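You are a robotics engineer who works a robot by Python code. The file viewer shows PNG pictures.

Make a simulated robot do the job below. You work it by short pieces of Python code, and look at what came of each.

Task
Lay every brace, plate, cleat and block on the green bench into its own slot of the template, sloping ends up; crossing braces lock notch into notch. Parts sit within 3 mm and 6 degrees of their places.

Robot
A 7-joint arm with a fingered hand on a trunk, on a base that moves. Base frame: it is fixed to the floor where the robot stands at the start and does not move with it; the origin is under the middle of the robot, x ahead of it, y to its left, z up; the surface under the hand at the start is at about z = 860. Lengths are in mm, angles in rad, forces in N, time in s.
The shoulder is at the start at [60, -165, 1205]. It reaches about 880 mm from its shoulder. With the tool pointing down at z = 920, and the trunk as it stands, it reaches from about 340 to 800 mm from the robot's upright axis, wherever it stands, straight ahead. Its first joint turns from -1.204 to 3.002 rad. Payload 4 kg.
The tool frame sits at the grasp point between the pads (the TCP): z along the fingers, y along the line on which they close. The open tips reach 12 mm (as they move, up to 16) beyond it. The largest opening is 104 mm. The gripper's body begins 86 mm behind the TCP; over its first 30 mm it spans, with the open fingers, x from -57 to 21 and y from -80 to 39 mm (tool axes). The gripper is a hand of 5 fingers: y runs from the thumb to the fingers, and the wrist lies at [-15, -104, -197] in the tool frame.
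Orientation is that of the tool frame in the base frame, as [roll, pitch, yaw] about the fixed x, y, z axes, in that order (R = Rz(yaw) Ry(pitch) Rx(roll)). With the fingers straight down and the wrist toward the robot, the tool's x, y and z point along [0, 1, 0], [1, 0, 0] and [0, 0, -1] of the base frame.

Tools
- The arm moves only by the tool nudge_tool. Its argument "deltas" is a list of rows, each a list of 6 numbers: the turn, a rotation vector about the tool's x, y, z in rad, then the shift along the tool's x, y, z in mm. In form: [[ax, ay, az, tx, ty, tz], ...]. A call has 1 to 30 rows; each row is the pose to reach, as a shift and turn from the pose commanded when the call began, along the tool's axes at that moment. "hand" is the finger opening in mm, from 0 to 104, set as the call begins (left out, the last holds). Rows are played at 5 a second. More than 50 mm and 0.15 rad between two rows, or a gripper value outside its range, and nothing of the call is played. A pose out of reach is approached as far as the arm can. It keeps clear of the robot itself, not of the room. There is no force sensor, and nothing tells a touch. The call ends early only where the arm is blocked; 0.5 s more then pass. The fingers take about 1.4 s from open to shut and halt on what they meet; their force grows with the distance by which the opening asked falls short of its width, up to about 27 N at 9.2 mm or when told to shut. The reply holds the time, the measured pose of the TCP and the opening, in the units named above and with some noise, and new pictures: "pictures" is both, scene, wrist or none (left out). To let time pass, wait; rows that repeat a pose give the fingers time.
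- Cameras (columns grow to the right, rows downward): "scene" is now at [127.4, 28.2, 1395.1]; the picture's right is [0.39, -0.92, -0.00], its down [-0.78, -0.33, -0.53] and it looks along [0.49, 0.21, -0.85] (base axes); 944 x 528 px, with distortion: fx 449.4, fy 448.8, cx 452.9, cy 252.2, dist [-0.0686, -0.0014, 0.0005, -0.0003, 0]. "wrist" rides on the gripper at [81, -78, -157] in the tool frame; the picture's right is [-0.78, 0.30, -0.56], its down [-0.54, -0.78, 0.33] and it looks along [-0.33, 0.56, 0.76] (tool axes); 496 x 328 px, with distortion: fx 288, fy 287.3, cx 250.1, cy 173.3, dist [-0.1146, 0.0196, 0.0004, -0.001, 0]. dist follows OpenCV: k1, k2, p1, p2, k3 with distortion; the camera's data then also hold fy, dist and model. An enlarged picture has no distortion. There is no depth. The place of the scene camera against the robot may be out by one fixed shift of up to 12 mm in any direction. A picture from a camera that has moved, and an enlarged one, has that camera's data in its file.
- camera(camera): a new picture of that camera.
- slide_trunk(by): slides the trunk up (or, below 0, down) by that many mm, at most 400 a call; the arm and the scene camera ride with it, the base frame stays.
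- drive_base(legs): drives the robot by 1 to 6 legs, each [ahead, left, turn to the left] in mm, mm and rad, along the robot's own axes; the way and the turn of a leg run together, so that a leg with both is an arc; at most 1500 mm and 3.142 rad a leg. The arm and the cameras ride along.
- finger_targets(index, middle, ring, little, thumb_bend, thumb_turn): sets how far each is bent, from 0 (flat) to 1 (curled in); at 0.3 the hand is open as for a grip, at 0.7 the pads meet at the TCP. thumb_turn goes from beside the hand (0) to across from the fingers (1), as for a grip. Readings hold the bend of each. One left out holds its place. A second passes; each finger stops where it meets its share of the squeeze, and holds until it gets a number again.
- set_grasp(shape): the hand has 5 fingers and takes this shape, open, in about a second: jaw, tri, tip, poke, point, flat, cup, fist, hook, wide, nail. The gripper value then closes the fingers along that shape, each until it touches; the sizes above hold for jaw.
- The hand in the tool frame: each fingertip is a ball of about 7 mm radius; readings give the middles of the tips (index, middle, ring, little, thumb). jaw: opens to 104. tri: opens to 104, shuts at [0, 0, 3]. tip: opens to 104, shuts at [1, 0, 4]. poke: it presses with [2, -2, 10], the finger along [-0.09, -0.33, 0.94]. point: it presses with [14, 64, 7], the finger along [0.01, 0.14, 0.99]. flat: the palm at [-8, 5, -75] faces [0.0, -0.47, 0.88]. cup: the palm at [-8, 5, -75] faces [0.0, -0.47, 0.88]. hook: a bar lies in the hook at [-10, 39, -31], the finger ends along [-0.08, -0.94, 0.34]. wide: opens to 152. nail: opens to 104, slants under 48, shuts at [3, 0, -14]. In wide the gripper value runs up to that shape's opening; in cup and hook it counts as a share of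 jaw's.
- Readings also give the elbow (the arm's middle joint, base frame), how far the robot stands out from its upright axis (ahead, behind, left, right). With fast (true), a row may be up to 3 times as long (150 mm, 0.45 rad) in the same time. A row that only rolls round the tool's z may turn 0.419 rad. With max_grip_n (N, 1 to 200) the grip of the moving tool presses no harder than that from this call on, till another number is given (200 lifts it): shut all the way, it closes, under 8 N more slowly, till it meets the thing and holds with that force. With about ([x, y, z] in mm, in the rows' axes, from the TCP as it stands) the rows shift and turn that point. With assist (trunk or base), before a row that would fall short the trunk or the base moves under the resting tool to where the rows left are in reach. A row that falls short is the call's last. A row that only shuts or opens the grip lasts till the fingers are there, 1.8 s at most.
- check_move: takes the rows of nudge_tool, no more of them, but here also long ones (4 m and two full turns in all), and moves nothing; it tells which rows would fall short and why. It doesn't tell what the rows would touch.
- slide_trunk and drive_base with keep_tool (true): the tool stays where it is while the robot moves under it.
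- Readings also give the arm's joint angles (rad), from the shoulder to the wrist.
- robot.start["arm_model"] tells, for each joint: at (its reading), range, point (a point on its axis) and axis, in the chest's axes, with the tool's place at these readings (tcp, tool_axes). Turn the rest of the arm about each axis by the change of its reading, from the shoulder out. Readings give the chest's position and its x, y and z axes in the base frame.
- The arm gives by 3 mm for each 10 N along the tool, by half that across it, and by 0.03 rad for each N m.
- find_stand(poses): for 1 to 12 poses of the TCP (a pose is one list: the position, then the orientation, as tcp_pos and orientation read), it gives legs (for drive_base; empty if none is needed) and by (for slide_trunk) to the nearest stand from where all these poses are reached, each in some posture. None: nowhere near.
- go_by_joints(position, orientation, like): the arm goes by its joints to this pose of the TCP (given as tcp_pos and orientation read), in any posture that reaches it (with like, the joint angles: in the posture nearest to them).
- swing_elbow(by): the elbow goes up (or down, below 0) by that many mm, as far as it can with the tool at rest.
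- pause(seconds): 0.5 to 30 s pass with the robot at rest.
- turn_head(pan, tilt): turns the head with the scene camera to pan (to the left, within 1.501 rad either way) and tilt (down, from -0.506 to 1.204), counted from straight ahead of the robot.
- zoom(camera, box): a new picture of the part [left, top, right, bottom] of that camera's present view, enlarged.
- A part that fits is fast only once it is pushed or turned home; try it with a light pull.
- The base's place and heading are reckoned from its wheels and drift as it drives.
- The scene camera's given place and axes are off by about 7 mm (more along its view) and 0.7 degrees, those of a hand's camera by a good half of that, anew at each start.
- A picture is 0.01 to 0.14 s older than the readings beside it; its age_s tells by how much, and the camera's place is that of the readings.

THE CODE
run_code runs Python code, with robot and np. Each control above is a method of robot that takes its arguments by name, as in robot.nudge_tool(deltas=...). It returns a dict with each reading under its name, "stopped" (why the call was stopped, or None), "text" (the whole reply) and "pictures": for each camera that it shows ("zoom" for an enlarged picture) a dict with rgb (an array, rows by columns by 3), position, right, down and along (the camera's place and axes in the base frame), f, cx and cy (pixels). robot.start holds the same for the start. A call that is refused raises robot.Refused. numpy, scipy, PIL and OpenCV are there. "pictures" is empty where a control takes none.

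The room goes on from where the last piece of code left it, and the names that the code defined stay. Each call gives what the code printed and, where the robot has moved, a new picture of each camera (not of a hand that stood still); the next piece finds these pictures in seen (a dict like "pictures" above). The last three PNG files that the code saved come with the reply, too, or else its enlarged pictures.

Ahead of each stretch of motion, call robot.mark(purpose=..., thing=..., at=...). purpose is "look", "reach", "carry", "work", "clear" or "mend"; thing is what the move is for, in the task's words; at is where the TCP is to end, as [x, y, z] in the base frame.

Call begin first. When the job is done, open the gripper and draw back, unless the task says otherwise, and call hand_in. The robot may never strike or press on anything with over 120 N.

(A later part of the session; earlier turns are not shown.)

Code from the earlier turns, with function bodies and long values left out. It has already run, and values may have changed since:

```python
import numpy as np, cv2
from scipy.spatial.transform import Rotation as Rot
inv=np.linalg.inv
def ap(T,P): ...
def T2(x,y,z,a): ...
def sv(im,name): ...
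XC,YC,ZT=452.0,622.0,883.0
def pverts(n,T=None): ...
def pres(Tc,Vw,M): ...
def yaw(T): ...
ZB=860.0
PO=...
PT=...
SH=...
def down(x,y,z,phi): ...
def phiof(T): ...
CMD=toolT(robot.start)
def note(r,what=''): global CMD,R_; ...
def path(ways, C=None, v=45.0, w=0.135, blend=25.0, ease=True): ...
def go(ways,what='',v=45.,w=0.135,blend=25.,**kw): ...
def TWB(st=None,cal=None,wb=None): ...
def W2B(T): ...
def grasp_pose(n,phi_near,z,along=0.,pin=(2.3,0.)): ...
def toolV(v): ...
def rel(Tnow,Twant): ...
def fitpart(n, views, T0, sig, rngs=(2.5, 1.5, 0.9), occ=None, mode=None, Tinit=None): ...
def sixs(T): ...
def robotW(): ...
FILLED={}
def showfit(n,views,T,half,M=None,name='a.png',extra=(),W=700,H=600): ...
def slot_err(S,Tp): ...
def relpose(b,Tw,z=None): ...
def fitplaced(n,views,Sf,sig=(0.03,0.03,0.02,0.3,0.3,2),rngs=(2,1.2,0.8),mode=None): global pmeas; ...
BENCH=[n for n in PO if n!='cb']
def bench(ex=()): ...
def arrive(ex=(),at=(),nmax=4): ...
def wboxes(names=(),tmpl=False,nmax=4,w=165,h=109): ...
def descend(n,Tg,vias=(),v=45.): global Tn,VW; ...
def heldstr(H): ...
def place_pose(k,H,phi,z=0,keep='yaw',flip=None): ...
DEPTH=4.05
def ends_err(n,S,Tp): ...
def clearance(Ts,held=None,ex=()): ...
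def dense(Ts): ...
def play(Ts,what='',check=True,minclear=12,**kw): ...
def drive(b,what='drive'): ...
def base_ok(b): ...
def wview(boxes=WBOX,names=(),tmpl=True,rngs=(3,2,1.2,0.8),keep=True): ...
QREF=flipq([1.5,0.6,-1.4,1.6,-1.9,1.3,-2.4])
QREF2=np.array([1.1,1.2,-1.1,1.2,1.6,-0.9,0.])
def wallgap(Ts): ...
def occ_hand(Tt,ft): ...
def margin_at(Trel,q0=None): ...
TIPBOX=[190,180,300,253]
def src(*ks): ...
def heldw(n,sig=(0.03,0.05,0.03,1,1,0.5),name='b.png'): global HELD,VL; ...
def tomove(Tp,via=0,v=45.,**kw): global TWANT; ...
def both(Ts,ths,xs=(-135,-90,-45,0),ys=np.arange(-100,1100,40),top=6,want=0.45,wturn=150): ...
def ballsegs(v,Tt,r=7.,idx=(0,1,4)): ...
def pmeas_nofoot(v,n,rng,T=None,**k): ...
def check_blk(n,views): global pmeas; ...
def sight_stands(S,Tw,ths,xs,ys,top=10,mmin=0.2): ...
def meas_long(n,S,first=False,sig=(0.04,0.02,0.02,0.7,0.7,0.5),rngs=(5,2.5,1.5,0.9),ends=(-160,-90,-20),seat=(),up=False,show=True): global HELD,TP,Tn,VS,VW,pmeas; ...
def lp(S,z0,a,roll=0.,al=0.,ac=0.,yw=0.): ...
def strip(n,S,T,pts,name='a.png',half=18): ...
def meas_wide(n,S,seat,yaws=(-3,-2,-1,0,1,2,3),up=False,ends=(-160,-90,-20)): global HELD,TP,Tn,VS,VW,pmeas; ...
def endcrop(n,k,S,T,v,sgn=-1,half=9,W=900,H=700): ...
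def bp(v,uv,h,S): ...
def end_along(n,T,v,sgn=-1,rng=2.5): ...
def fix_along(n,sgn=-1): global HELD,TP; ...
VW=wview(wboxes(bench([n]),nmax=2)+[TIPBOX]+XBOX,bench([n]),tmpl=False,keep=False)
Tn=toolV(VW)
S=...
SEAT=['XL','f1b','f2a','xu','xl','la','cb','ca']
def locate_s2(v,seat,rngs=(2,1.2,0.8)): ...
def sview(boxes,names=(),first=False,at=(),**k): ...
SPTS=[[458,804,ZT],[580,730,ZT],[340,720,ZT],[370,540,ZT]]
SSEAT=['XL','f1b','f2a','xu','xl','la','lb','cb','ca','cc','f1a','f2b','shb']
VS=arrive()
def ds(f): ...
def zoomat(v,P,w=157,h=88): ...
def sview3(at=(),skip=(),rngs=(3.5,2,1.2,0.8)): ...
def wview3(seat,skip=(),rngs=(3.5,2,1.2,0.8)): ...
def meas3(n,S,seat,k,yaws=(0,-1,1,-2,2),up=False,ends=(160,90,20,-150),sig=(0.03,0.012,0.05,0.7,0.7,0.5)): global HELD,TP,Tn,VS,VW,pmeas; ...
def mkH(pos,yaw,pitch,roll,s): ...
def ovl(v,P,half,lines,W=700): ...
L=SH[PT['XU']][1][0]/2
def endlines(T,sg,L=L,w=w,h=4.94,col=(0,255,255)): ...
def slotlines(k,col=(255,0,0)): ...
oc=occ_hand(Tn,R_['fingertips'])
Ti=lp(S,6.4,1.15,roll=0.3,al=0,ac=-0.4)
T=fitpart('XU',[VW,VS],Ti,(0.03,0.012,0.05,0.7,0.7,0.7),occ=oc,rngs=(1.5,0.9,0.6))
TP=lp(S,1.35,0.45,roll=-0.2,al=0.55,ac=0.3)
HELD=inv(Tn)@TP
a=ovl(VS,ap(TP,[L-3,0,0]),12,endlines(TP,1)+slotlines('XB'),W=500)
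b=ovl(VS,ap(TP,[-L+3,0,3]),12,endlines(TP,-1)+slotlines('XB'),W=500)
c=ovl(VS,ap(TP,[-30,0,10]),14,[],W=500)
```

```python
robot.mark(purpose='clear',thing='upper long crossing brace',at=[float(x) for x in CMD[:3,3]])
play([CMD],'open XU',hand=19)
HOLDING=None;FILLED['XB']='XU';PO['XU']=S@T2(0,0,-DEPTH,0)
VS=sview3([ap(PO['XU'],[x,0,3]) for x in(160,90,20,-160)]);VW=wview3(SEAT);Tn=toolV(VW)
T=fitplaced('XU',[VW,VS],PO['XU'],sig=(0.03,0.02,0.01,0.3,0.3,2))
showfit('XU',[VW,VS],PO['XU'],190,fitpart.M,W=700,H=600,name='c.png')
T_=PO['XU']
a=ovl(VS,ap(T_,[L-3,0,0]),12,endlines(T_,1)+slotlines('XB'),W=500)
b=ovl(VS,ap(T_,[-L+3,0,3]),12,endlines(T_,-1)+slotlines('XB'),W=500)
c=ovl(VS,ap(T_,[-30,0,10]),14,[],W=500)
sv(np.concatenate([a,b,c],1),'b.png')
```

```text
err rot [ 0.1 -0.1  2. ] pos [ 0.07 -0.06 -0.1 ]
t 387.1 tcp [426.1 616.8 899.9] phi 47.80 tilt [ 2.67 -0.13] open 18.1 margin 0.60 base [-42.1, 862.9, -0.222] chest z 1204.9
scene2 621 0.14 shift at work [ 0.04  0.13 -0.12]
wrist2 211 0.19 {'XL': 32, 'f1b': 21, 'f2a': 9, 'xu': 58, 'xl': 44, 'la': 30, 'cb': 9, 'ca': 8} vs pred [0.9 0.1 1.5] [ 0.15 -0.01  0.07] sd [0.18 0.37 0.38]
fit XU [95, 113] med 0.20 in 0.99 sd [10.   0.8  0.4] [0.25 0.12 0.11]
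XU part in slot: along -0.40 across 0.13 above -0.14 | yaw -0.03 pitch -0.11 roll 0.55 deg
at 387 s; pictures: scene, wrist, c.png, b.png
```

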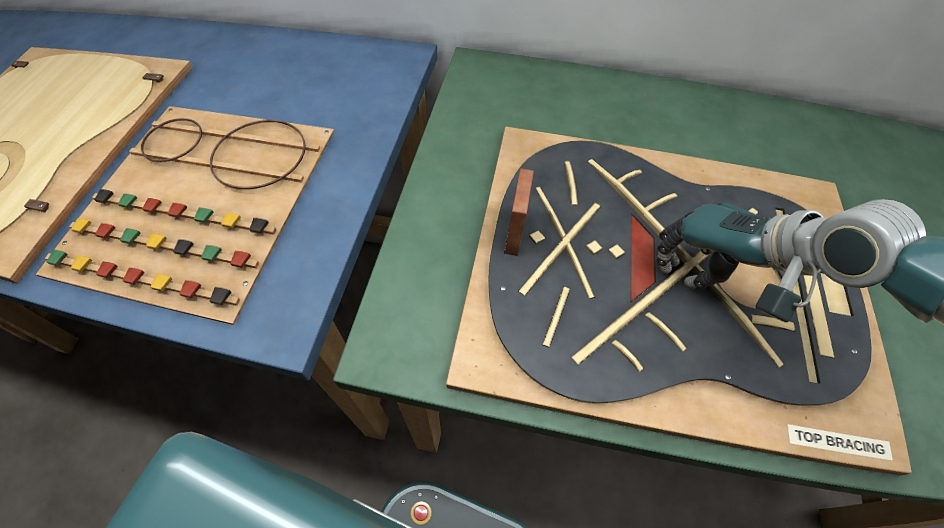

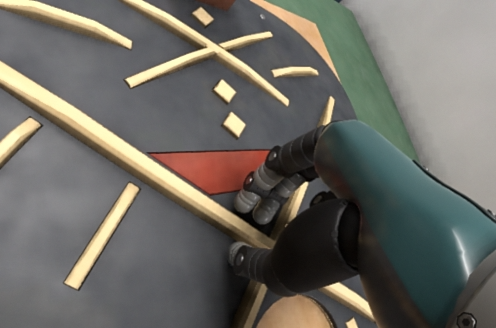

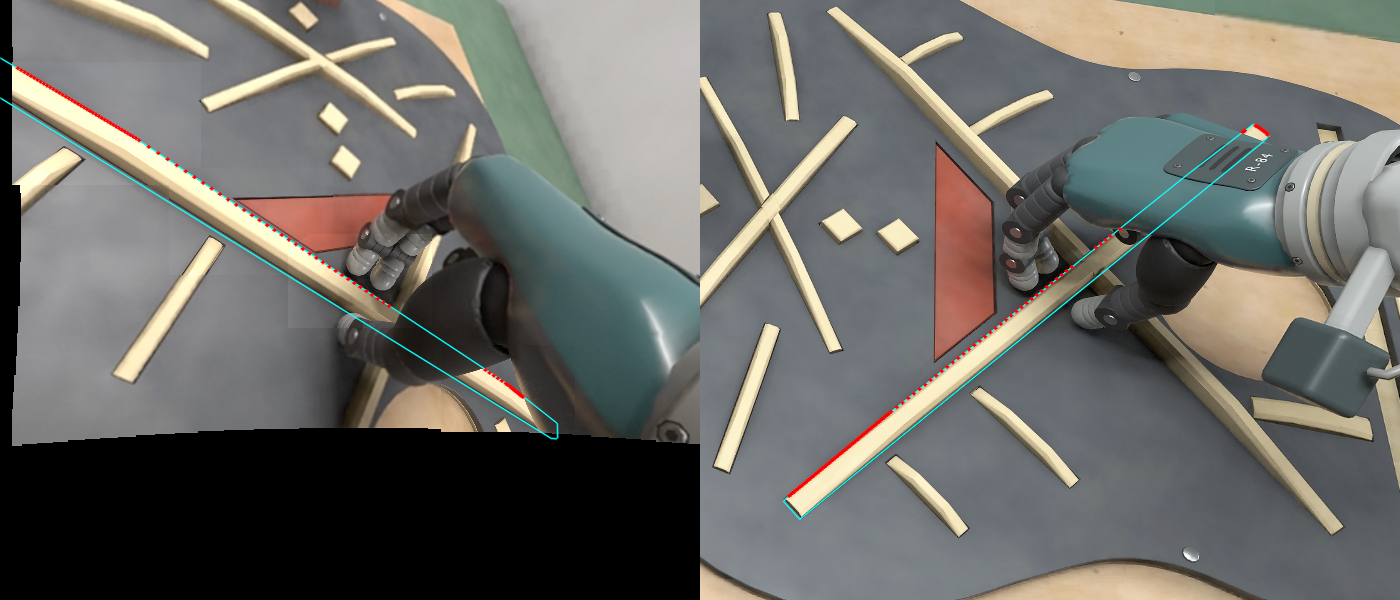

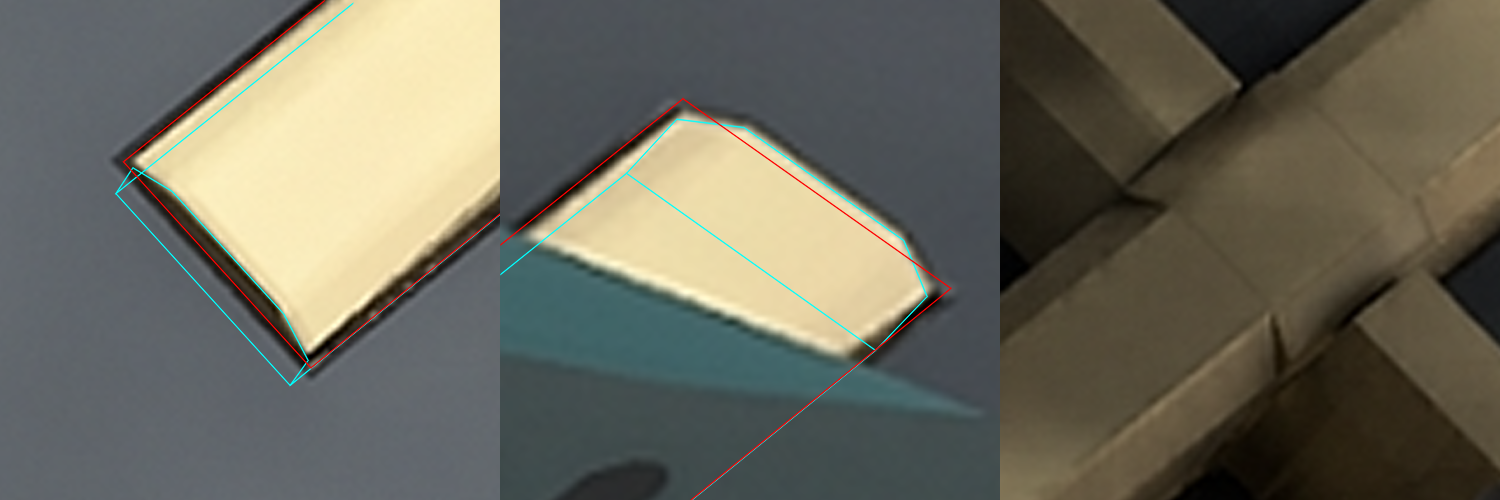

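```python
print(SH[PT['tr']], PO['tr'][:3,3], np.degrees(yaw(PO['tr'])))
src('grasp_pose');src('place_pose');src('relpose');src('drive');src('plan_stand');src('slotT');src('margin_at');src('base_ok');src('wallgap');src('clearance');src('path');src('wboxes');src('scene_boxes')
ds(both);ds(sight_stands);ds(descend);ds(tomove);ds(arrive)
```

```text
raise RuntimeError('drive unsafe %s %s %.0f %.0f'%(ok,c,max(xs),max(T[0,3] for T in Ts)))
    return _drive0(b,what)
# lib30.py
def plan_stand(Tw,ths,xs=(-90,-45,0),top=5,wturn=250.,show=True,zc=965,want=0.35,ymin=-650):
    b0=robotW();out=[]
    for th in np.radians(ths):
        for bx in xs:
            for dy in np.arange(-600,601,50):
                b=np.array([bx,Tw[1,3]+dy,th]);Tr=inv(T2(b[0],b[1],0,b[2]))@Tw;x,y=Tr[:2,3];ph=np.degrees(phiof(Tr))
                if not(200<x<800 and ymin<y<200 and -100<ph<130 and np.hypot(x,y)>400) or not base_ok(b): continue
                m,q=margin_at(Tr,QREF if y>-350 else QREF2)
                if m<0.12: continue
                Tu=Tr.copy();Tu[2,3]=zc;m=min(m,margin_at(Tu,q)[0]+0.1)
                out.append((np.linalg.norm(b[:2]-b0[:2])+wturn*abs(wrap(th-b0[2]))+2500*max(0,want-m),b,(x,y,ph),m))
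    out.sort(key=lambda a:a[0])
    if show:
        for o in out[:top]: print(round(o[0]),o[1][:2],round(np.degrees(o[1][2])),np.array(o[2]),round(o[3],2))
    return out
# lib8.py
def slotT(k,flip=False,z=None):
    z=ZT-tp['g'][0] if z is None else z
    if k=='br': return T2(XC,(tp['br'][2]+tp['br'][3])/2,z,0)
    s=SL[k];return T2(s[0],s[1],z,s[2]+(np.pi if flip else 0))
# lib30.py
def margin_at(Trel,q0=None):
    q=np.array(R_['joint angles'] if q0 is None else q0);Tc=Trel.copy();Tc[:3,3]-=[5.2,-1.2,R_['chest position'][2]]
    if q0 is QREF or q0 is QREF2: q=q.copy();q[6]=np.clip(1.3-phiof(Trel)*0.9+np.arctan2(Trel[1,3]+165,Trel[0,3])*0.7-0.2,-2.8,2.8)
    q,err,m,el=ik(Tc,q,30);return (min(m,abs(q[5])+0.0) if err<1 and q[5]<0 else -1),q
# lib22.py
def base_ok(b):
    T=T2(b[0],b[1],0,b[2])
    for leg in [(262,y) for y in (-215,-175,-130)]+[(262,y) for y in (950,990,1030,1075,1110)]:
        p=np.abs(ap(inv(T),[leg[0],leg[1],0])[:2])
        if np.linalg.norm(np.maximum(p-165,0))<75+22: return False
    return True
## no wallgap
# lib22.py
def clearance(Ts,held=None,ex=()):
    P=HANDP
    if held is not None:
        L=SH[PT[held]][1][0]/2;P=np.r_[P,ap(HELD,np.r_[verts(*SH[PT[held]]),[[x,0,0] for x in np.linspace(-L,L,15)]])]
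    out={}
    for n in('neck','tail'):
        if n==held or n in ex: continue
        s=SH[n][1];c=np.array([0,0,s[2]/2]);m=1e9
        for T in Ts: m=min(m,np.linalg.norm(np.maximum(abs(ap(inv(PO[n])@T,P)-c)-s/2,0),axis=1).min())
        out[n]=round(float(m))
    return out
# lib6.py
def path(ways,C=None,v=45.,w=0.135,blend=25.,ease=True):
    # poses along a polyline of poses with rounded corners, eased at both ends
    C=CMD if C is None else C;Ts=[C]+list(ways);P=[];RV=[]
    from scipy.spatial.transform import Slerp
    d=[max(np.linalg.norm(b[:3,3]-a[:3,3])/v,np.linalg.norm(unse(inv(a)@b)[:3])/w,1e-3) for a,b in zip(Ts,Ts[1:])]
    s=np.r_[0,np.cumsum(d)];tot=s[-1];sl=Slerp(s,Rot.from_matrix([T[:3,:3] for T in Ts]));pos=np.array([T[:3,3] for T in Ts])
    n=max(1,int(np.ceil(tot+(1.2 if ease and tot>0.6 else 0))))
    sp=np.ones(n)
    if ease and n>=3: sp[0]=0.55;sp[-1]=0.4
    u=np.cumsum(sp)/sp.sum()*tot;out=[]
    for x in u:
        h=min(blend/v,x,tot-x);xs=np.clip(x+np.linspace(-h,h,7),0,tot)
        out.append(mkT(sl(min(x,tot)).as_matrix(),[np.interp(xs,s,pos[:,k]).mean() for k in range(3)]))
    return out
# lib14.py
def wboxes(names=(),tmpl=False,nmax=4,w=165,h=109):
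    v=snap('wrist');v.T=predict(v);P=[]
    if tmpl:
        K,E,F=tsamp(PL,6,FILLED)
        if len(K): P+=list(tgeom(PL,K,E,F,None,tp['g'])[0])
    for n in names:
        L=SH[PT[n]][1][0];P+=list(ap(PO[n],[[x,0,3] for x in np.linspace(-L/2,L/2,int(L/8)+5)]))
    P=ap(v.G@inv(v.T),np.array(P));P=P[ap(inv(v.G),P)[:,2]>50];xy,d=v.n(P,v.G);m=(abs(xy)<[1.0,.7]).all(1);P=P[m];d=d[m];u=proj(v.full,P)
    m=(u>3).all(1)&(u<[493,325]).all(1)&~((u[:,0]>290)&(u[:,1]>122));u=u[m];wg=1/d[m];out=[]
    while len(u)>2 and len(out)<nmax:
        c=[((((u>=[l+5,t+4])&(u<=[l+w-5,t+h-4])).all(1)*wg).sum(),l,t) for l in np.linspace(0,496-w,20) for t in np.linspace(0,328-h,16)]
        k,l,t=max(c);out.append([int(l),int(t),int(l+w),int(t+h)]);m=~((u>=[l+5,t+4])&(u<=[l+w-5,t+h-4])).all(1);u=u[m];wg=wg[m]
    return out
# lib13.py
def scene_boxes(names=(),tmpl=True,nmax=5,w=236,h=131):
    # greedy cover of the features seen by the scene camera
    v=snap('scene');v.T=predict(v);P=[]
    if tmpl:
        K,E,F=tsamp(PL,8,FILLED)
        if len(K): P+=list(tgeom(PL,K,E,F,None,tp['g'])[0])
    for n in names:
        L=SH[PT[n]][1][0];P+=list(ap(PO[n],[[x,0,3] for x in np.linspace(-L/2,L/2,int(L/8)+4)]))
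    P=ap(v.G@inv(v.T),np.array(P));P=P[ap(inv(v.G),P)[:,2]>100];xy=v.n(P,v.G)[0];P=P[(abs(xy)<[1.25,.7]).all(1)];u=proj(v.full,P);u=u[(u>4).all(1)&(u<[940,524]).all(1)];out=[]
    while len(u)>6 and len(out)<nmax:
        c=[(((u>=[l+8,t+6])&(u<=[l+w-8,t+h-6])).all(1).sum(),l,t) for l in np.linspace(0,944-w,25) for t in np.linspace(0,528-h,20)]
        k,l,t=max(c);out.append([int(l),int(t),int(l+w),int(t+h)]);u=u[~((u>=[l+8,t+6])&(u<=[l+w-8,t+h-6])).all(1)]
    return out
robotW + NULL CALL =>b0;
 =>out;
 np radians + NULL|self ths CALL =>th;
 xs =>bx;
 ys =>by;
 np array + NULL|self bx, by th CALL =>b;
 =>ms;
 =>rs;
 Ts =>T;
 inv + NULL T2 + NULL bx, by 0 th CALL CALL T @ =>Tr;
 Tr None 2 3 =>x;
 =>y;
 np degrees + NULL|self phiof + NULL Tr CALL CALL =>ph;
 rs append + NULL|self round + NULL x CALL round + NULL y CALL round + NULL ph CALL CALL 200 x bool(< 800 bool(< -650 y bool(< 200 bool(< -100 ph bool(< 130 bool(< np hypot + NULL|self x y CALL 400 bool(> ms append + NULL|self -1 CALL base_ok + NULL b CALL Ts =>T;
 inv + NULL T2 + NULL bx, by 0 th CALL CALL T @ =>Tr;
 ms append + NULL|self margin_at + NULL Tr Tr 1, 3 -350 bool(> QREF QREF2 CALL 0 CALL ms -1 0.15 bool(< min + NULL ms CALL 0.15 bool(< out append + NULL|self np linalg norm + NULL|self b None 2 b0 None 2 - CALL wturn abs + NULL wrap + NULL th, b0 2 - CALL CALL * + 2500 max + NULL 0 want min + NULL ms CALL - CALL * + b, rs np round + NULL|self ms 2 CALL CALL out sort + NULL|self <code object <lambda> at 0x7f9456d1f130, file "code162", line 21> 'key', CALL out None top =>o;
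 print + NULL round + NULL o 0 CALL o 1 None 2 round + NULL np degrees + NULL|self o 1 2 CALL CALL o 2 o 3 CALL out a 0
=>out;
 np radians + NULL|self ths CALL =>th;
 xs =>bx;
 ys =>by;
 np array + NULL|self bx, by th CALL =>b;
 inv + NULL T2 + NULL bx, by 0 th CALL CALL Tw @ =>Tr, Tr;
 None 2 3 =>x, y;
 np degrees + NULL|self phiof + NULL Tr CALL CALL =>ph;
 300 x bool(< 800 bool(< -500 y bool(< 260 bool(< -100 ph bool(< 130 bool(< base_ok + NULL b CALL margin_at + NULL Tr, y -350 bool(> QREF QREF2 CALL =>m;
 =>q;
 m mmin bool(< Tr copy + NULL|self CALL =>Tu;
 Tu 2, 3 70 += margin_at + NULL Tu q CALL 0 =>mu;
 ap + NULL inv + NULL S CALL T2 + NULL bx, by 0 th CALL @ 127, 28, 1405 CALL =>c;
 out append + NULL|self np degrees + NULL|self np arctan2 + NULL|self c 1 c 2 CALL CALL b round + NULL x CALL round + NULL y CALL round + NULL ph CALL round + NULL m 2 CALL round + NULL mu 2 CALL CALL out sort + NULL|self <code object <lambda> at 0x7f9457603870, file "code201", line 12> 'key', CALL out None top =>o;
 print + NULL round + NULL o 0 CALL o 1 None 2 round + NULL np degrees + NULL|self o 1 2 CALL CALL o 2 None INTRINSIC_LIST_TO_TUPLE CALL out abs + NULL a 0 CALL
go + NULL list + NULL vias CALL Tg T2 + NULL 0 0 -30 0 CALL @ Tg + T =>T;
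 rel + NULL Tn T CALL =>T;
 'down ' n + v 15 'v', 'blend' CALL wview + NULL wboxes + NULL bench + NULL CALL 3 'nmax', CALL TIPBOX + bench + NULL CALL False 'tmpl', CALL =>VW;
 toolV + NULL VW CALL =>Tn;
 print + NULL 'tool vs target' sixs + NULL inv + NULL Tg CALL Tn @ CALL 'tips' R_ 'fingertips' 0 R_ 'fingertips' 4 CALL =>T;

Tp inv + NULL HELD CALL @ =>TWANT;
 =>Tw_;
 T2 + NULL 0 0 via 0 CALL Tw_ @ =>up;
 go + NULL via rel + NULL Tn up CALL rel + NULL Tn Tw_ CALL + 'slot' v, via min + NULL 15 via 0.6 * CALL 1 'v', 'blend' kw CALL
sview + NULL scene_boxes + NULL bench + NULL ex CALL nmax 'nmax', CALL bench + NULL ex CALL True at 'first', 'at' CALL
at 387 s; pictures: none, as the robot has not moved
```

```python
print(SH[PT['tr']], PO['tr'][:3,3], np.degrees(yaw(PO['tr'])))
src('grasp_pose');src('place_pose');src('relpose');src('drive');src('rel');src('relB')
ds(wallgap);ds(drive)
Tg_=grasp_pose('tr',-2,ZB+14,0,pin=(0,0));H_=inv(Tg_)@PO['tr'];print(heldstr(H_))
r_=place_pose('tr',H_,90);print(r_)
```

```text
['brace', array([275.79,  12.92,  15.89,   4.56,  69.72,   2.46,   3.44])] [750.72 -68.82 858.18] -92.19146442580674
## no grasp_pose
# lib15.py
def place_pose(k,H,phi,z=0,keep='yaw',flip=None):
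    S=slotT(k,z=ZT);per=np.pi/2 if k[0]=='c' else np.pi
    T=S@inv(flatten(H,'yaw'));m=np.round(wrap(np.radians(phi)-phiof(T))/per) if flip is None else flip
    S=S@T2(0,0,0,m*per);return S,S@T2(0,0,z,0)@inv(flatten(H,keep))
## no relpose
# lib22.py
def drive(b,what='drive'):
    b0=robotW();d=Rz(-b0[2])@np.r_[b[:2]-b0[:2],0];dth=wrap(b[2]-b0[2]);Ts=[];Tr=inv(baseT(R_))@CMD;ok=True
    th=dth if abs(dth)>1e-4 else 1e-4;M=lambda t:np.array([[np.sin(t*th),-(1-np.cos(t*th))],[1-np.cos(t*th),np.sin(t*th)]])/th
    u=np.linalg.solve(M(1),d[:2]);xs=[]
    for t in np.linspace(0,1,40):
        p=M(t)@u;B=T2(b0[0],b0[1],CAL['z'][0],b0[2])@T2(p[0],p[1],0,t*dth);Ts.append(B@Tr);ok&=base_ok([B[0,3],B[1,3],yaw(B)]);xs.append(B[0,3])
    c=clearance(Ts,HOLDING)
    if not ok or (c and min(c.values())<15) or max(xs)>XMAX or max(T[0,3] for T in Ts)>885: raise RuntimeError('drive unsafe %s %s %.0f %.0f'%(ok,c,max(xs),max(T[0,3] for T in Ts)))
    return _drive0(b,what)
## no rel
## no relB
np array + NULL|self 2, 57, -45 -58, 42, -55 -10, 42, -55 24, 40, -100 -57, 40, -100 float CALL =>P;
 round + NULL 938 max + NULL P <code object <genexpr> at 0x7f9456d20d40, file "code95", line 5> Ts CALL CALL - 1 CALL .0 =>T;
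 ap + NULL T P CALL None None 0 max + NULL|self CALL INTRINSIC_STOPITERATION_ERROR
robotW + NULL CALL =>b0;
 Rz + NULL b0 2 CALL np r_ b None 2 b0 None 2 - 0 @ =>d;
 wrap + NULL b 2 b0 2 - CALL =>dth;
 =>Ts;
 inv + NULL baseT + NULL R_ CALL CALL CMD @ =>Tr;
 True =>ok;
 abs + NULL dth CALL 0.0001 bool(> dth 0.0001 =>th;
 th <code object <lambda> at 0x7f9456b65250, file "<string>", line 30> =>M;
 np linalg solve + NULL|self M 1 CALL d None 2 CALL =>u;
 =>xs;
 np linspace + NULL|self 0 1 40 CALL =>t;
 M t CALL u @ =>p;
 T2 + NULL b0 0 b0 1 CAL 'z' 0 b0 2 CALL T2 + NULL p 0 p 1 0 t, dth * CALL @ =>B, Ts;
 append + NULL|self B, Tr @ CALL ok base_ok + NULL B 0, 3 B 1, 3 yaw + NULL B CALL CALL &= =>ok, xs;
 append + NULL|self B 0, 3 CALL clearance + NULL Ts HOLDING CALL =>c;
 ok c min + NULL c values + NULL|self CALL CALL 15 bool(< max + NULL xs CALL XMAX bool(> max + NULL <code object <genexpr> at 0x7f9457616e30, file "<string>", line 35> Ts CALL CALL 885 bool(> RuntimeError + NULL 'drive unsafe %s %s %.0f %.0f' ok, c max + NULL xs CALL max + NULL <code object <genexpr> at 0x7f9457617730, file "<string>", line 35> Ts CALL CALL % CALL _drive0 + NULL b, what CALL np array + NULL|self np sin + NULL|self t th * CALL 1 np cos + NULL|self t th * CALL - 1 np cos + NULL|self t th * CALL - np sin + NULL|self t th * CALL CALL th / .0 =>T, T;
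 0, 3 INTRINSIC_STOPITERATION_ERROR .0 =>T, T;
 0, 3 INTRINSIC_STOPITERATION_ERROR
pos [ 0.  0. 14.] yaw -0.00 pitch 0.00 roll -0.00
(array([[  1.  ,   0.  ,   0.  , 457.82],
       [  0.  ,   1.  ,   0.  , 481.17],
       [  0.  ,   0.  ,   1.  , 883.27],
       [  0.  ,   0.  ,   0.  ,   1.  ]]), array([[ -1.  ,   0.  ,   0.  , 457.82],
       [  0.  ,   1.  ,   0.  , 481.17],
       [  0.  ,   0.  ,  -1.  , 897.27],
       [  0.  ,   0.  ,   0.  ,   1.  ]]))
at 387 s; pictures: none, as the robot has not moved
```

```python
S,Tw_=r_
print(robotW())
o=both([Tg_,Tw_],[-20,-15,-10,-5,0,5,10,15],xs=(-45,0,25),ys=np.arange(100,500,20),top=14,wturn=50)
print()
o2=sight_stands(S,Tw_,[-20,-10,0,10],(-45,0),np.arange(200,700,25),top=10)
```

```text
[-43.09 875.67  -0.18]
484 [ 25. 420.] 10 [(630, -607, -12), (437, -15, 80)] [0.45 0.51]
494 [ 25. 400.] 5 [(682, -530, -7), (438, 43, 85)] [0.49 0.59]
498 [ 25. 400.] 10 [(633, -588, -12), (440, 5, 80)] [0.6  0.53]
503 [ 25. 400.] 15 [(580, -641, -17), (439, -34, 75)] [0.66 0.48]
509 [ 25. 380.] 0 [(726, -449, -2), (433, 101, 90)] [0.5  0.68]
514 [ 25. 380.] 5 [(684, -510, -7), (440, 63, 85)] [0.62 0.62]
518 [ 25. 380.] 10 [(637, -568, -12), (444, 24, 80)] [0.7  0.56]
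520 [  0. 380.] 15 [(609, -628, -17), (468, -21, 75)] [0.54 0.59]
522 [ 25. 380.] 15 [(585, -621, -17), (444, -14, 75)] [0.76 0.51]
525 [ 25. 360.] -5 [(760, -364, 3), (421, 158, 95)] [0.47 0.73]
529 [ 25. 360.] 0 [(726, -429, -2), (433, 121, 90)] [0.62 0.71]
532 [  0. 360.] 5 [(710, -493, -7), (467, 81, 85)] [0.45 0.74]
534 [ 25. 360.] 5 [(686, -490, -7), (442, 83, 85)] [0.72 0.65]
535 [  0. 360.] 10 [(665, -553, -12), (472, 40, 80)] [0.57 0.68]

0 [-45. 475.] -10 (494, 93, 100) 0.8 0.79
0 [  0. 475.] -10 (450, 86, 100) 0.79 0.74
0 [-45. 500.] -20 (479, 154, 110) 0.62 0.63
0 [  0. 500.] -20 (437, 139, 110) 0.72 0.72
0 [-45. 450.] 0 (503, 31, 90) 0.87 0.82
0 [  0. 450.] 0 (458, 31, 90) 0.69 0.64
-1 [-45. 425.] 10 (505, -32, 80) 0.76 0.72
-1 [  0. 425.] 10 (461, -24, 80) 0.59 0.54
2 [-45. 450.] 10 (501, -57, 80) 0.74 0.69
2 [  0. 450.] 10 (456, -49, 80) 0.57 0.52
at 387 s; pictures: none, as the robot has not moved
```

```python
Tgn=grasp_pose('neck',30,ZB+71,0,pin=(0,0));Hn=inv(Tgn)@PO['neck'];print(heldstr(Hn),SH['neck'])
Sn,Twn=place_pose('neck',Hn,90);print(Twn[:3,3],np.degrees(phiof(Twn)),np.degrees(phiof(Tgn)))
print(R_['head pan, tilt'],R_['stands out'],R_['joint angles'])
for b in [(15,375,8),(10,370,8),(0,360,10),(20,380,10),(0,350,10),(10,360,10),(0,350,12)]:
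    b=np.array([b[0],b[1],np.radians(b[2])]);out=[]
    for T in (Tg_,Tw_,Tgn,Twn):
        Tr=inv(T2(b[0],b[1],0,b[2]))@T;m,q=margin_at(Tr,QREF if Tr[1,3]>-350 else QREF2);Tu=Tr.copy();Tu[2,3]=1005
        out.append((round(m,2),round(margin_at(Tu,q)[0],2)))
    c=ap(inv(S)@T2(b[0],b[1],0,b[2]),[127,28,1405])
    print(b[:2],round(np.degrees(b[2])),base_ok(b),[(float(x),float(y)) for x,y in out],round(np.degrees(np.arctan2(c[1],c[2])),1))
```

```text
pos [ 0.  0. 71.] yaw -0.00 pitch -0.00 roll 0.00 ['box', array([64.  , 33.8 , 85.92])]
[457.82 423.23 954.27] 90.0 30.465058232097963
[0.401, 1.007] [571.0, 240.0, 240.0, 528.0] [1.613, 1.04, -1.962, 1.888, 1.648, -0.565, -0.321]
[ 15. 375.] 8 True [(0.61, 0.76), (0.62, 0.57), (0.76, 0.73), (0.51, 0.5)] -6.6
[ 10. 370.] 8 True [(0.58, 0.74), (0.65, 0.59), (0.77, 0.74), (0.53, 0.52)] -7.2
[  0. 360.] 10 True [(0.57, 0.73), (0.68, 0.62), (0.78, 0.75), (0.56, 0.54)] -7.8
[ 20. 380.] 10 True [(0.66, 0.8), (0.58, 0.52), (0.73, 0.7), (0.47, 0.45)] -5.6
[  0. 350.] 10 True [(0.63, 0.77), (0.69, 0.64), (0.76, 0.73), (0.57, 0.55)] -8.9
[ 10. 360.] 10 True [(0.67, 0.81), (0.64, 0.58), (0.74, 0.71), (0.52, 0.51)] -7.8
[  0. 350.] 12 True [(0.66, 0.8), (0.67, 0.61), (0.75, 0.72), (0.55, 0.53)] -8.4
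at 387 s; pictures: none, as the robot has not moved
```

```python
print(SH[PT['pop']],PO['pop'][:3,3],SH[PT['sha']],PO['sha'][:3,3],PO['shb'][:3,3])
BN=np.array([18,380,np.radians(9)])
up=CMD.copy();up[2,3]+=45
Tr_=relpose(BN,Tg_,1000)
print(np.round(Tr_,2), np.round(TWB()@Tr_,1)[:3,3])
ways=[up,Tr_]
Ts=path(ways);print(len(Ts),clearance([TWB()@T for T in dense([CMD]+Ts)]))
try:
    print(robot.check_move(deltas=[list(map(float,np.r_[Rot.from_matrix((inv(CMD)@T)[:3,:3]).as_rotvec(),(inv(CMD)@T)[:3,3]])) for T in Ts])['text'])
except Exception as e: print(e)
```

```text
['box', array([199.53,  18.93,   4.19])] [457.82 458.2  879.22] ['brace', array([55.81, 12.07,  7.19,  4.5 , 16.66,  1.28,  1.34])] [524.2  524.07 879.22] [392.28 524.47 879.22]
[[   0.41    0.91    0.    472.51]
 [   0.91   -0.41    0.    174.79]
 [   0.      0.     -1.   1000.  ]
 [   0.      0.      0.      1.  ]] [498.6 209.  997.4]
13 {'neck': 83, 'tail': 158}
every row is in reach
fingertips at the last pose, as now bent (base frame): [[491.0, 176.0, 997.0], [484.0, 161.0, 997.0], [456.0, 155.0, 1058.0], [449.0, 145.0, 1064.0], [455.0, 182.0, 998.0]]
at 387 s; pictures: scene, wrist
```

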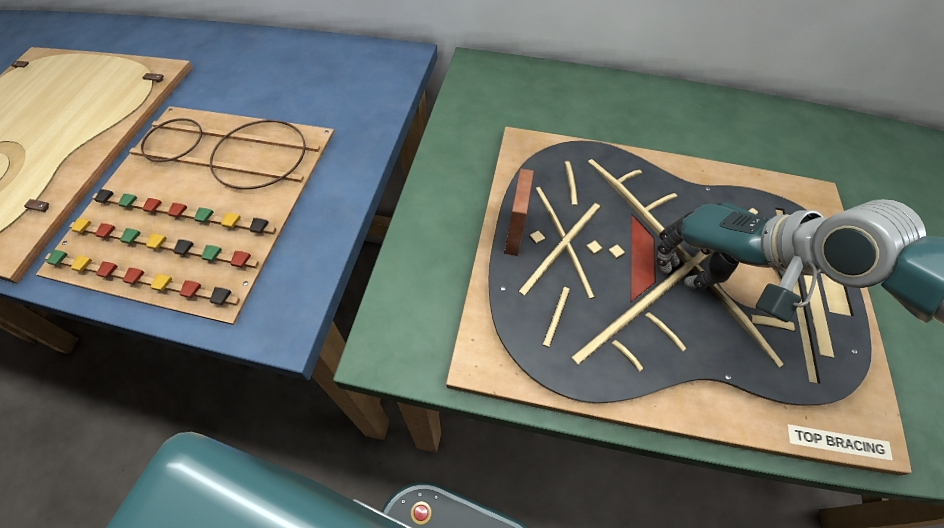

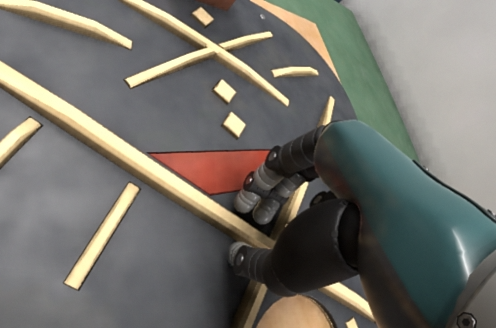

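```python
robot.mark(purpose='reach',thing='transverse brace',at=[float(x) for x in W2B(Tg_)[:3,3]])
go(ways,'away',hand=23)
drive(BN)
print(robotW())
```

```text
err rot [-2.6 -2.  -2.5] pos [-0.1  -0.73  0.4 ]
t 390.8 tcp [471.8 175.  999.6] phi -23.77 tilt [ 0.09 -0.16] open 24.4 margin 0.65 base [-42.1, 862.9, -0.222] chest z 1205.2
t 395.2 tcp [ 715.  -103.4 1000.6] phi -3.88 tilt [ 0.08 -0.18] open 24.4 margin 0.65 base [0.2, 370.6, 0.125] chest z 1204.9
want [ 18.   380.     0.16] odo [ 19.36 385.51   0.17]
[ 19.36 385.51   0.17]
at 395 s; pictures: scene, wrist
```

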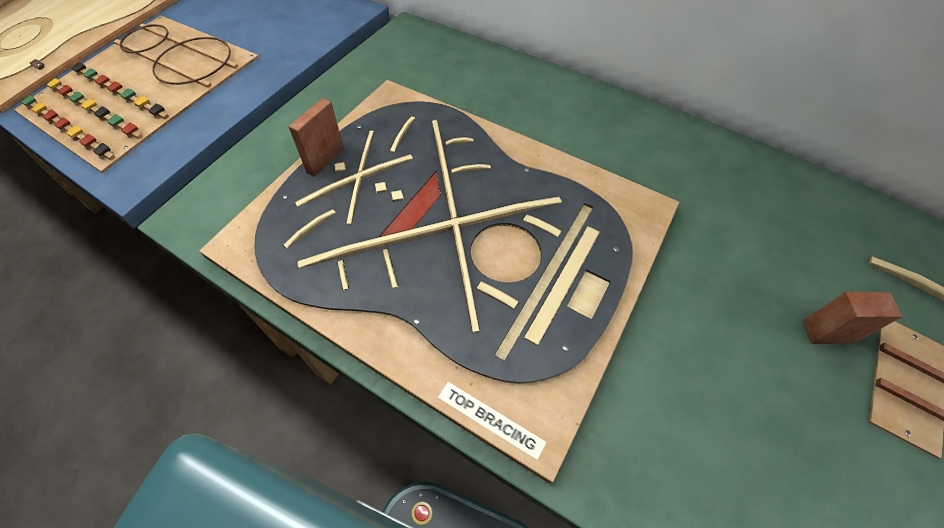

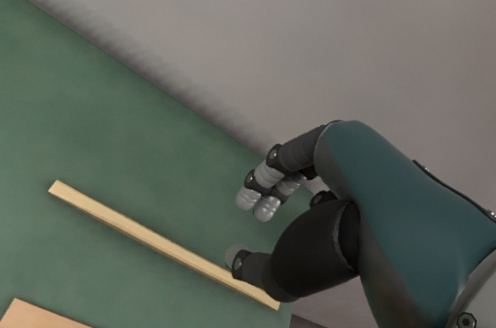

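```python
if 'XU' not in SSEAT: SSEAT.append('XU')
SPTS.append([458,500,ZT])
VS=arrive();print(robotW())
for n in('XU','XL'):
    v=sview3([ap(PO[n],[x,0,3]) for x in(-170,-80,30,170)])
    fitplaced(n,[v],PO[n],sig=(0.01,0.003,0.01,0.3,0.3,0.3))
VW=wview(wboxes(bench(),nmax=3)+[TIPBOX],bench(),tmpl=False);Tn=toolV(VW)
print('tool vs target',sixs(inv(Tg_)@Tn))
showfit('tr',[VW],PO['tr'],150,[VW.MP['tr']],W=900,H=600,name='c.png')
```

```text
coarse [ 5. -5. -3.] 2557
scene (455, 0.15, 1.0) shift at work [-2.01  1.12 -0.33]
scene2 1063 0.2 shift at work [-0.19  0.01  0.27]
[ 20.85 383.93   0.16]
scene2 1048 0.19 shift at work [-0.04  0.    0.01]
fit XU [181] med 0.09 in 1.00 sd [5.9 2.2 1.5] [0.14 0.14 0.19]
XU part in slot: along 0.07 across 0.04 above 0.05 | yaw -0.03 pitch 0.02 roll 0.07 deg
scene2 1048 0.29 shift at work [-0.01  0.05 -0.03]
fit XL [170] med 0.12 in 1.00 sd [6.7 1.8 0.3] [0.28 0.07 0.27]
XL part in slot: along -0.02 across -0.02 above -0.02 | yaw 0.00 pitch 0.03 roll 0.15 deg
wrist (159, 0.11, 0.99) vs predicted [ 0.6 -0.7  0.3] [-0.76 -0.64  0.86] sd [0.47 0.39 0.54]
tool vs target rot(deg) [-0.18 -0.17 -0.26] pos [   6.39   -0.6  -125.27]
at 395 s; pictures: c.png
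```

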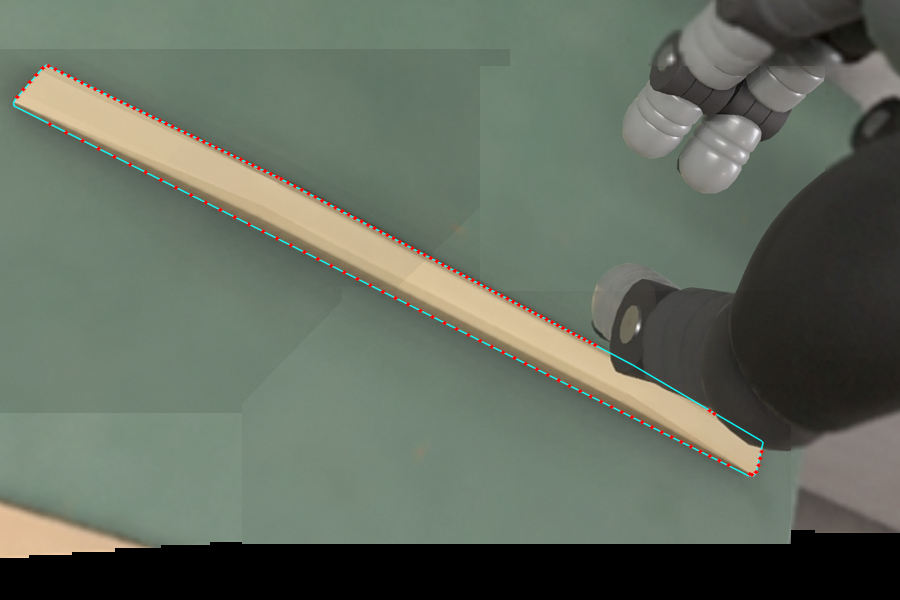

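```python
descend('tr',Tg_)
showfit('tr',[VW],PO['tr'],150,[VW.MP['tr']],W=900,H=600,name='c.png')
```

```text
err rot [0.1 1.  2.4] pos [-0.91 -0.09 -0.77]
t 397.1 tcp [ 714.8 -110.7  876.1] phi -4.29 tilt [-0.09  0.06] open 24.4 margin 0.67 base [0.2, 370.5, 0.125] chest z 1207.4
wrist (142, 0.15, 0.99) vs predicted [ 0.2 -1.1  0.3] [-0.53  0.39 -0.84] sd [0.29 0.17 0.32]
tool vs target rot(deg) [ 0.02 -0.1   0.15] pos [-0.27  0.52  0.25] tips [7.9, 18.7, 3.7] [-0.3, -20.1, 2.2]
at 397 s; pictures: scene, wrist, c.png
```

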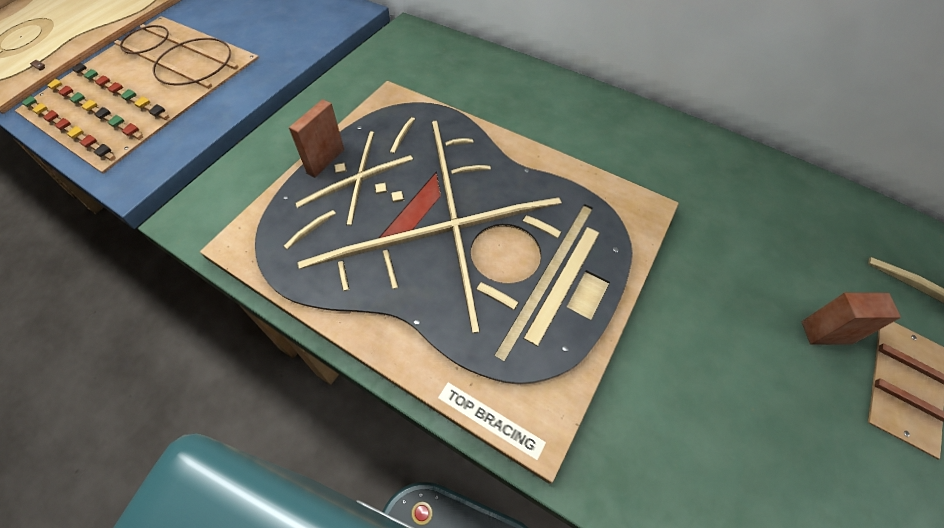

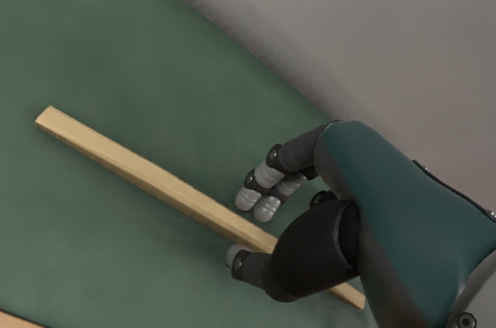

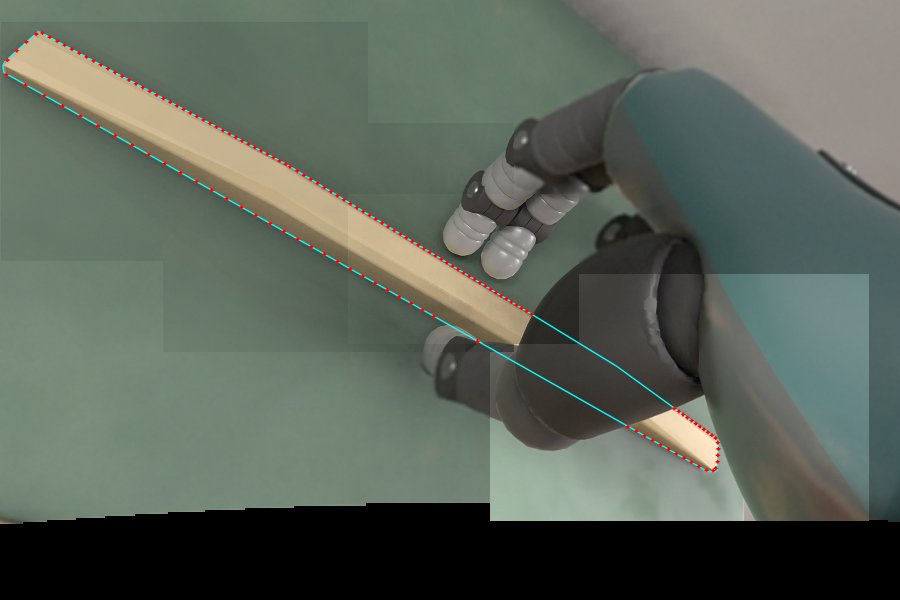

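```python
XBOX=[[20,90,144,172],[100,135,224,217],[300,262,390,322]]
play([CMD]*4,'shut',hand=0,max_grip_n=7.5)
HELD=inv(Tn)@PO['tr'];print(heldstr(HELD),R_['opening'],R_['fingertips'])
r=heldw('tr');print(type(r))
```

```text
err rot [-0. -0.  0.] pos [ 0.06 -0.51  0.  ]
t 398.8 tcp [ 714.3 -110.6  876.1] phi -4.29 tilt [-0.09  0.06] open 10.9 margin 0.67 base [0.2, 370.5, 0.125] chest z 1207.3
pos [ 0.29 -0.52 13.75] yaw -0.15 pitch -0.10 roll -0.02 10.9 [[7.5, 11.2, 4.0], [-9.3, 11.6, 4.0], [-24.8, -6.7, -62.0], [-36.0, -6.9, -68.2], [1.0, -13.5, 1.9]]
fit tr [190] med 0.24 in 0.97 sd [8.  3.5 1.8] [0.26 0.14 0.28]
held pos [ 0.13 -0.6  12.83] yaw 0.72 pitch -0.17 roll 1.25 [7.5, 11.2, 4.0] [-9.3, 11.6, 4.0] [1.0, -13.5, 1.9]
<class 'NoneType'>
at 399 s; pictures: scene, wrist, b.png
```

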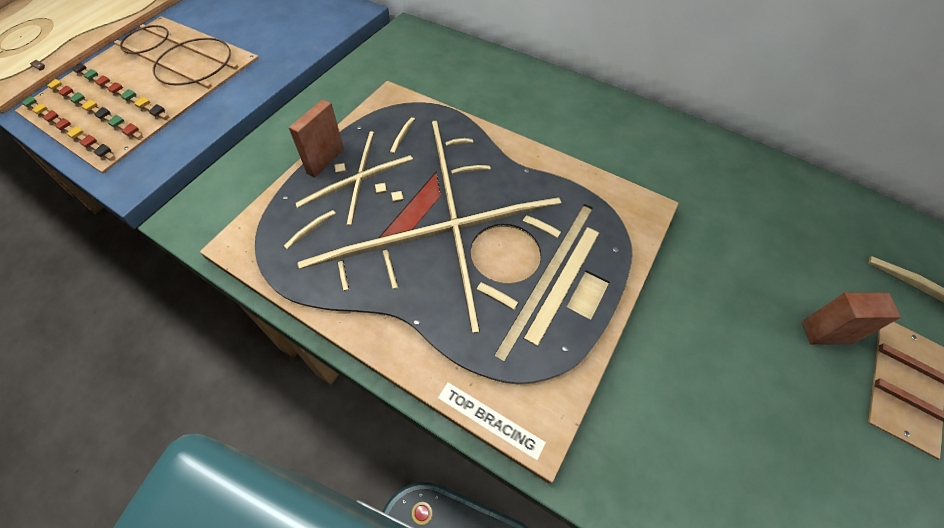

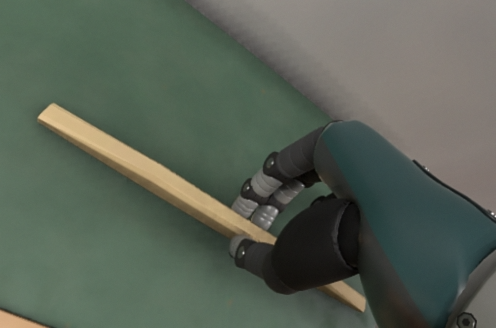

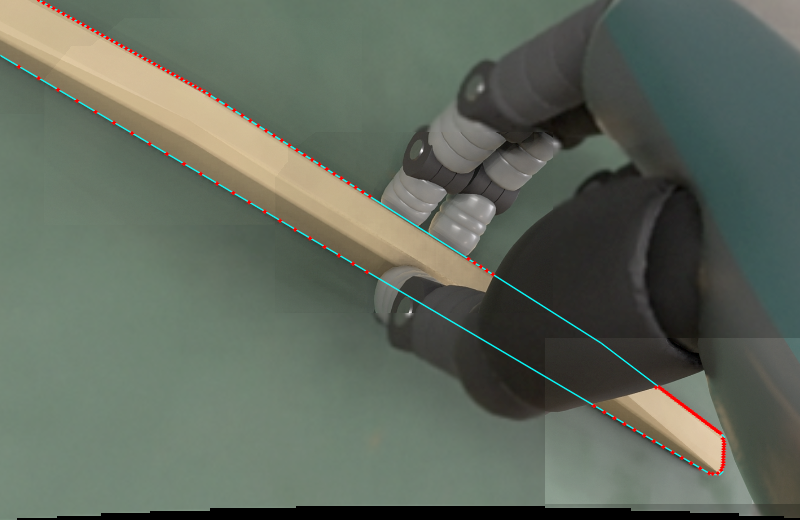

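```python
print(heldstr(HELD),np.round(HELD[:3,:3],2))
HOLDING='tr'
S,Tw_=place_pose('tr',HELD,90)
Th=lp(S,16,-1.0)@inv(HELD)
print(np.round(S,2),np.degrees(phiof(Th)),Th[:3,3])
def wp(x,y,z,phi): return down([x,y,z],np.radians(phi))
src('down')
```

```text
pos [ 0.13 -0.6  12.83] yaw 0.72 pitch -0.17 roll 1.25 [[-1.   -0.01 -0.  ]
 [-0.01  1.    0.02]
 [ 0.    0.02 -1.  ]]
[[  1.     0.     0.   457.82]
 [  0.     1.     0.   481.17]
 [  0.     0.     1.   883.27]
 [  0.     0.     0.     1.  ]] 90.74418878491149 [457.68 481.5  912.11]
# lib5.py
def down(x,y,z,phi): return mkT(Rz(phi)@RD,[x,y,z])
at 399 s; pictures: none, as the robot has not moved
```

```python
def rows_of(Ts): return [list(map(float,np.r_[Rot.from_matrix((inv(CMD)@T)[:3,:3]).as_rotvec(),(inv(CMD)@T)[:3,3]])) for T in Ts]
lift=[T2(0,0,z,0)@CMD for z in(4,14,32)]
W=[down(742,-50,975,np.radians(2)),down(660,130,1000,np.radians(35)),down(490,420,975,np.radians(84)),T2(0,0,28,0)@Th,Th]
ways=[rel(Tn,T) for T in W]
Ts=lift+path(ways,C=lift[-1],v=42.,w=0.11,blend=35.)
Tws=[TWB()@T for T in dense([CMD]+Ts)]
print(len(Ts),clearance(Tws,'tr'),wallgap(Tws))
print(robot.check_move(deltas=rows_of(Ts))['text'])
print(np.round([(TWB()@T)[:3,3] for T in Ts]))
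```

```text
22 {'neck': 59, 'tail': 331} 130.0
every row is in reach
fingertips at the last pose, as now bent (base frame): [[431.0, 462.0, 913.0], [448.0, 462.0, 913.0], [462.0, 442.0, 979.0], [473.0, 442.0, 985.0], [438.0, 438.0, 915.0]]
[[ 751.  -72.  878.]
 [ 751.  -72.  888.]
 [ 751.  -72.  906.]
 [ 748.  -66.  927.]
 [ 742.  -53.  962.]
 [ 730.  -28.  980.]
 [ 715.    5.  985.]
 [ 700.   39.  990.]
 [ 684.   72.  995.]
 [ 669.  106.  999.]
 [ 651.  140. 1000.]
 [ 631.  176.  998.]
 [ 610.  211.  995.]
 [ 589.  246.  992.]
 [ 568.  281.  989.]
 [ 548.  317.  987.]
 [ 527.  352.  984.]
 [ 506.  387.  981.]
 [ 487.  422.  972.]
 [ 469.  454.  956.]
 [ 457.  477.  932.]
 [ 457.  478.  916.]]
at 399 s; pictures: scene, wrist
```

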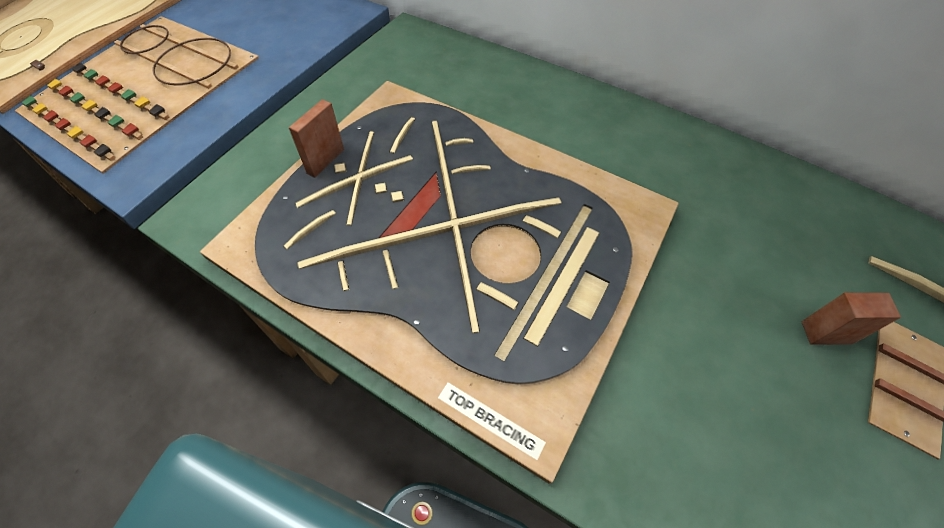

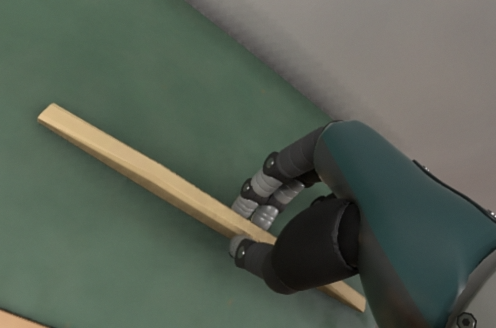

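```python
robot.mark(purpose='carry',thing='transverse brace',at=[float(x) for x in Ts[-1][:3,3]-[0,0,18]])
play(Ts,'carry tr')
BENCH.remove('tr')
SEAT=['XL','XU','sha','shb','f1b','f2a','f1a','f2b','pop']
heldw('tr',sig=(0.03,0.05,0.05,1,1,0.7))
E=meas3('tr',S,SEAT,'tr',ends=(-110,-40,110)); fix_along('tr',-1)
L=SH[PT['tr']][1][0]/2
def el(T,sg): return endlines(T,sg,L=L,w=6.46,h=4.56)
a=ovl(VS,ap(TP,[-L+3,0,0]),14,el(TP,-1)+slotlines('tr'),W=500)
b=ovl(VS,ap(TP,[L-3,0,3]),14,el(TP,1)+slotlines('tr'),W=500)
c=ovl(VW,ap(TP,[-L+3,0,3]),18,el(TP,-1)+slotlines('tr'),W=500)
sv(np.concatenate([a,b,c],1),'b.png')
```

```text
err rot [ 0.8  1.5 -2.8] pos [0.23 1.72 1.9 ]
t 404.2 tcp [439.5 451.3 916.3] phi 88.96 tilt [1.06 1.33] open 11.2 margin 0.55 base [0.2, 370.5, 0.125] chest z 1208.3
fit tr [131] med 0.13 in 0.95 sd [9.  6.  3.1] [0.44 0.26 0.47]
held pos [ 0.35 -0.82 12.42] yaw -0.11 pitch 0.44 roll 1.58 [7.5, 11.2, 4.0] [-9.3, 11.6, 4.0] [1.0, -13.5, 1.9]
scene2 760 0.27 shift at work [-0.03 -0.1  -0.07]
wrist2 195 0.33 {'XL': 84, 'XU': 34, 'sha': 3, 'shb': 16, 'f1b': 18} vs pred [2.1 0.4 1.7] [-0.18 -1.04 -0.08] sd [0.1  0.07 0.19]
score 195 init 0 held pos [-0.08 -0.52 12.92] yaw -0.58 pitch -0.34 roll 2.31
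part in slot: along -1.30 across -1.64 above 17.67 | yaw 1.57 pitch -0.72 roll -1.18 deg
   ends across -5.43 2.15  above 15.99 19.36  along -1.30
tips above template [19.7, 20.0, 21.4]
end shift -0.63
   ends across -5.45 2.13  above 15.98 19.35  along -1.93
at 404 s; pictures: scene, wrist, c.png, b.png
```

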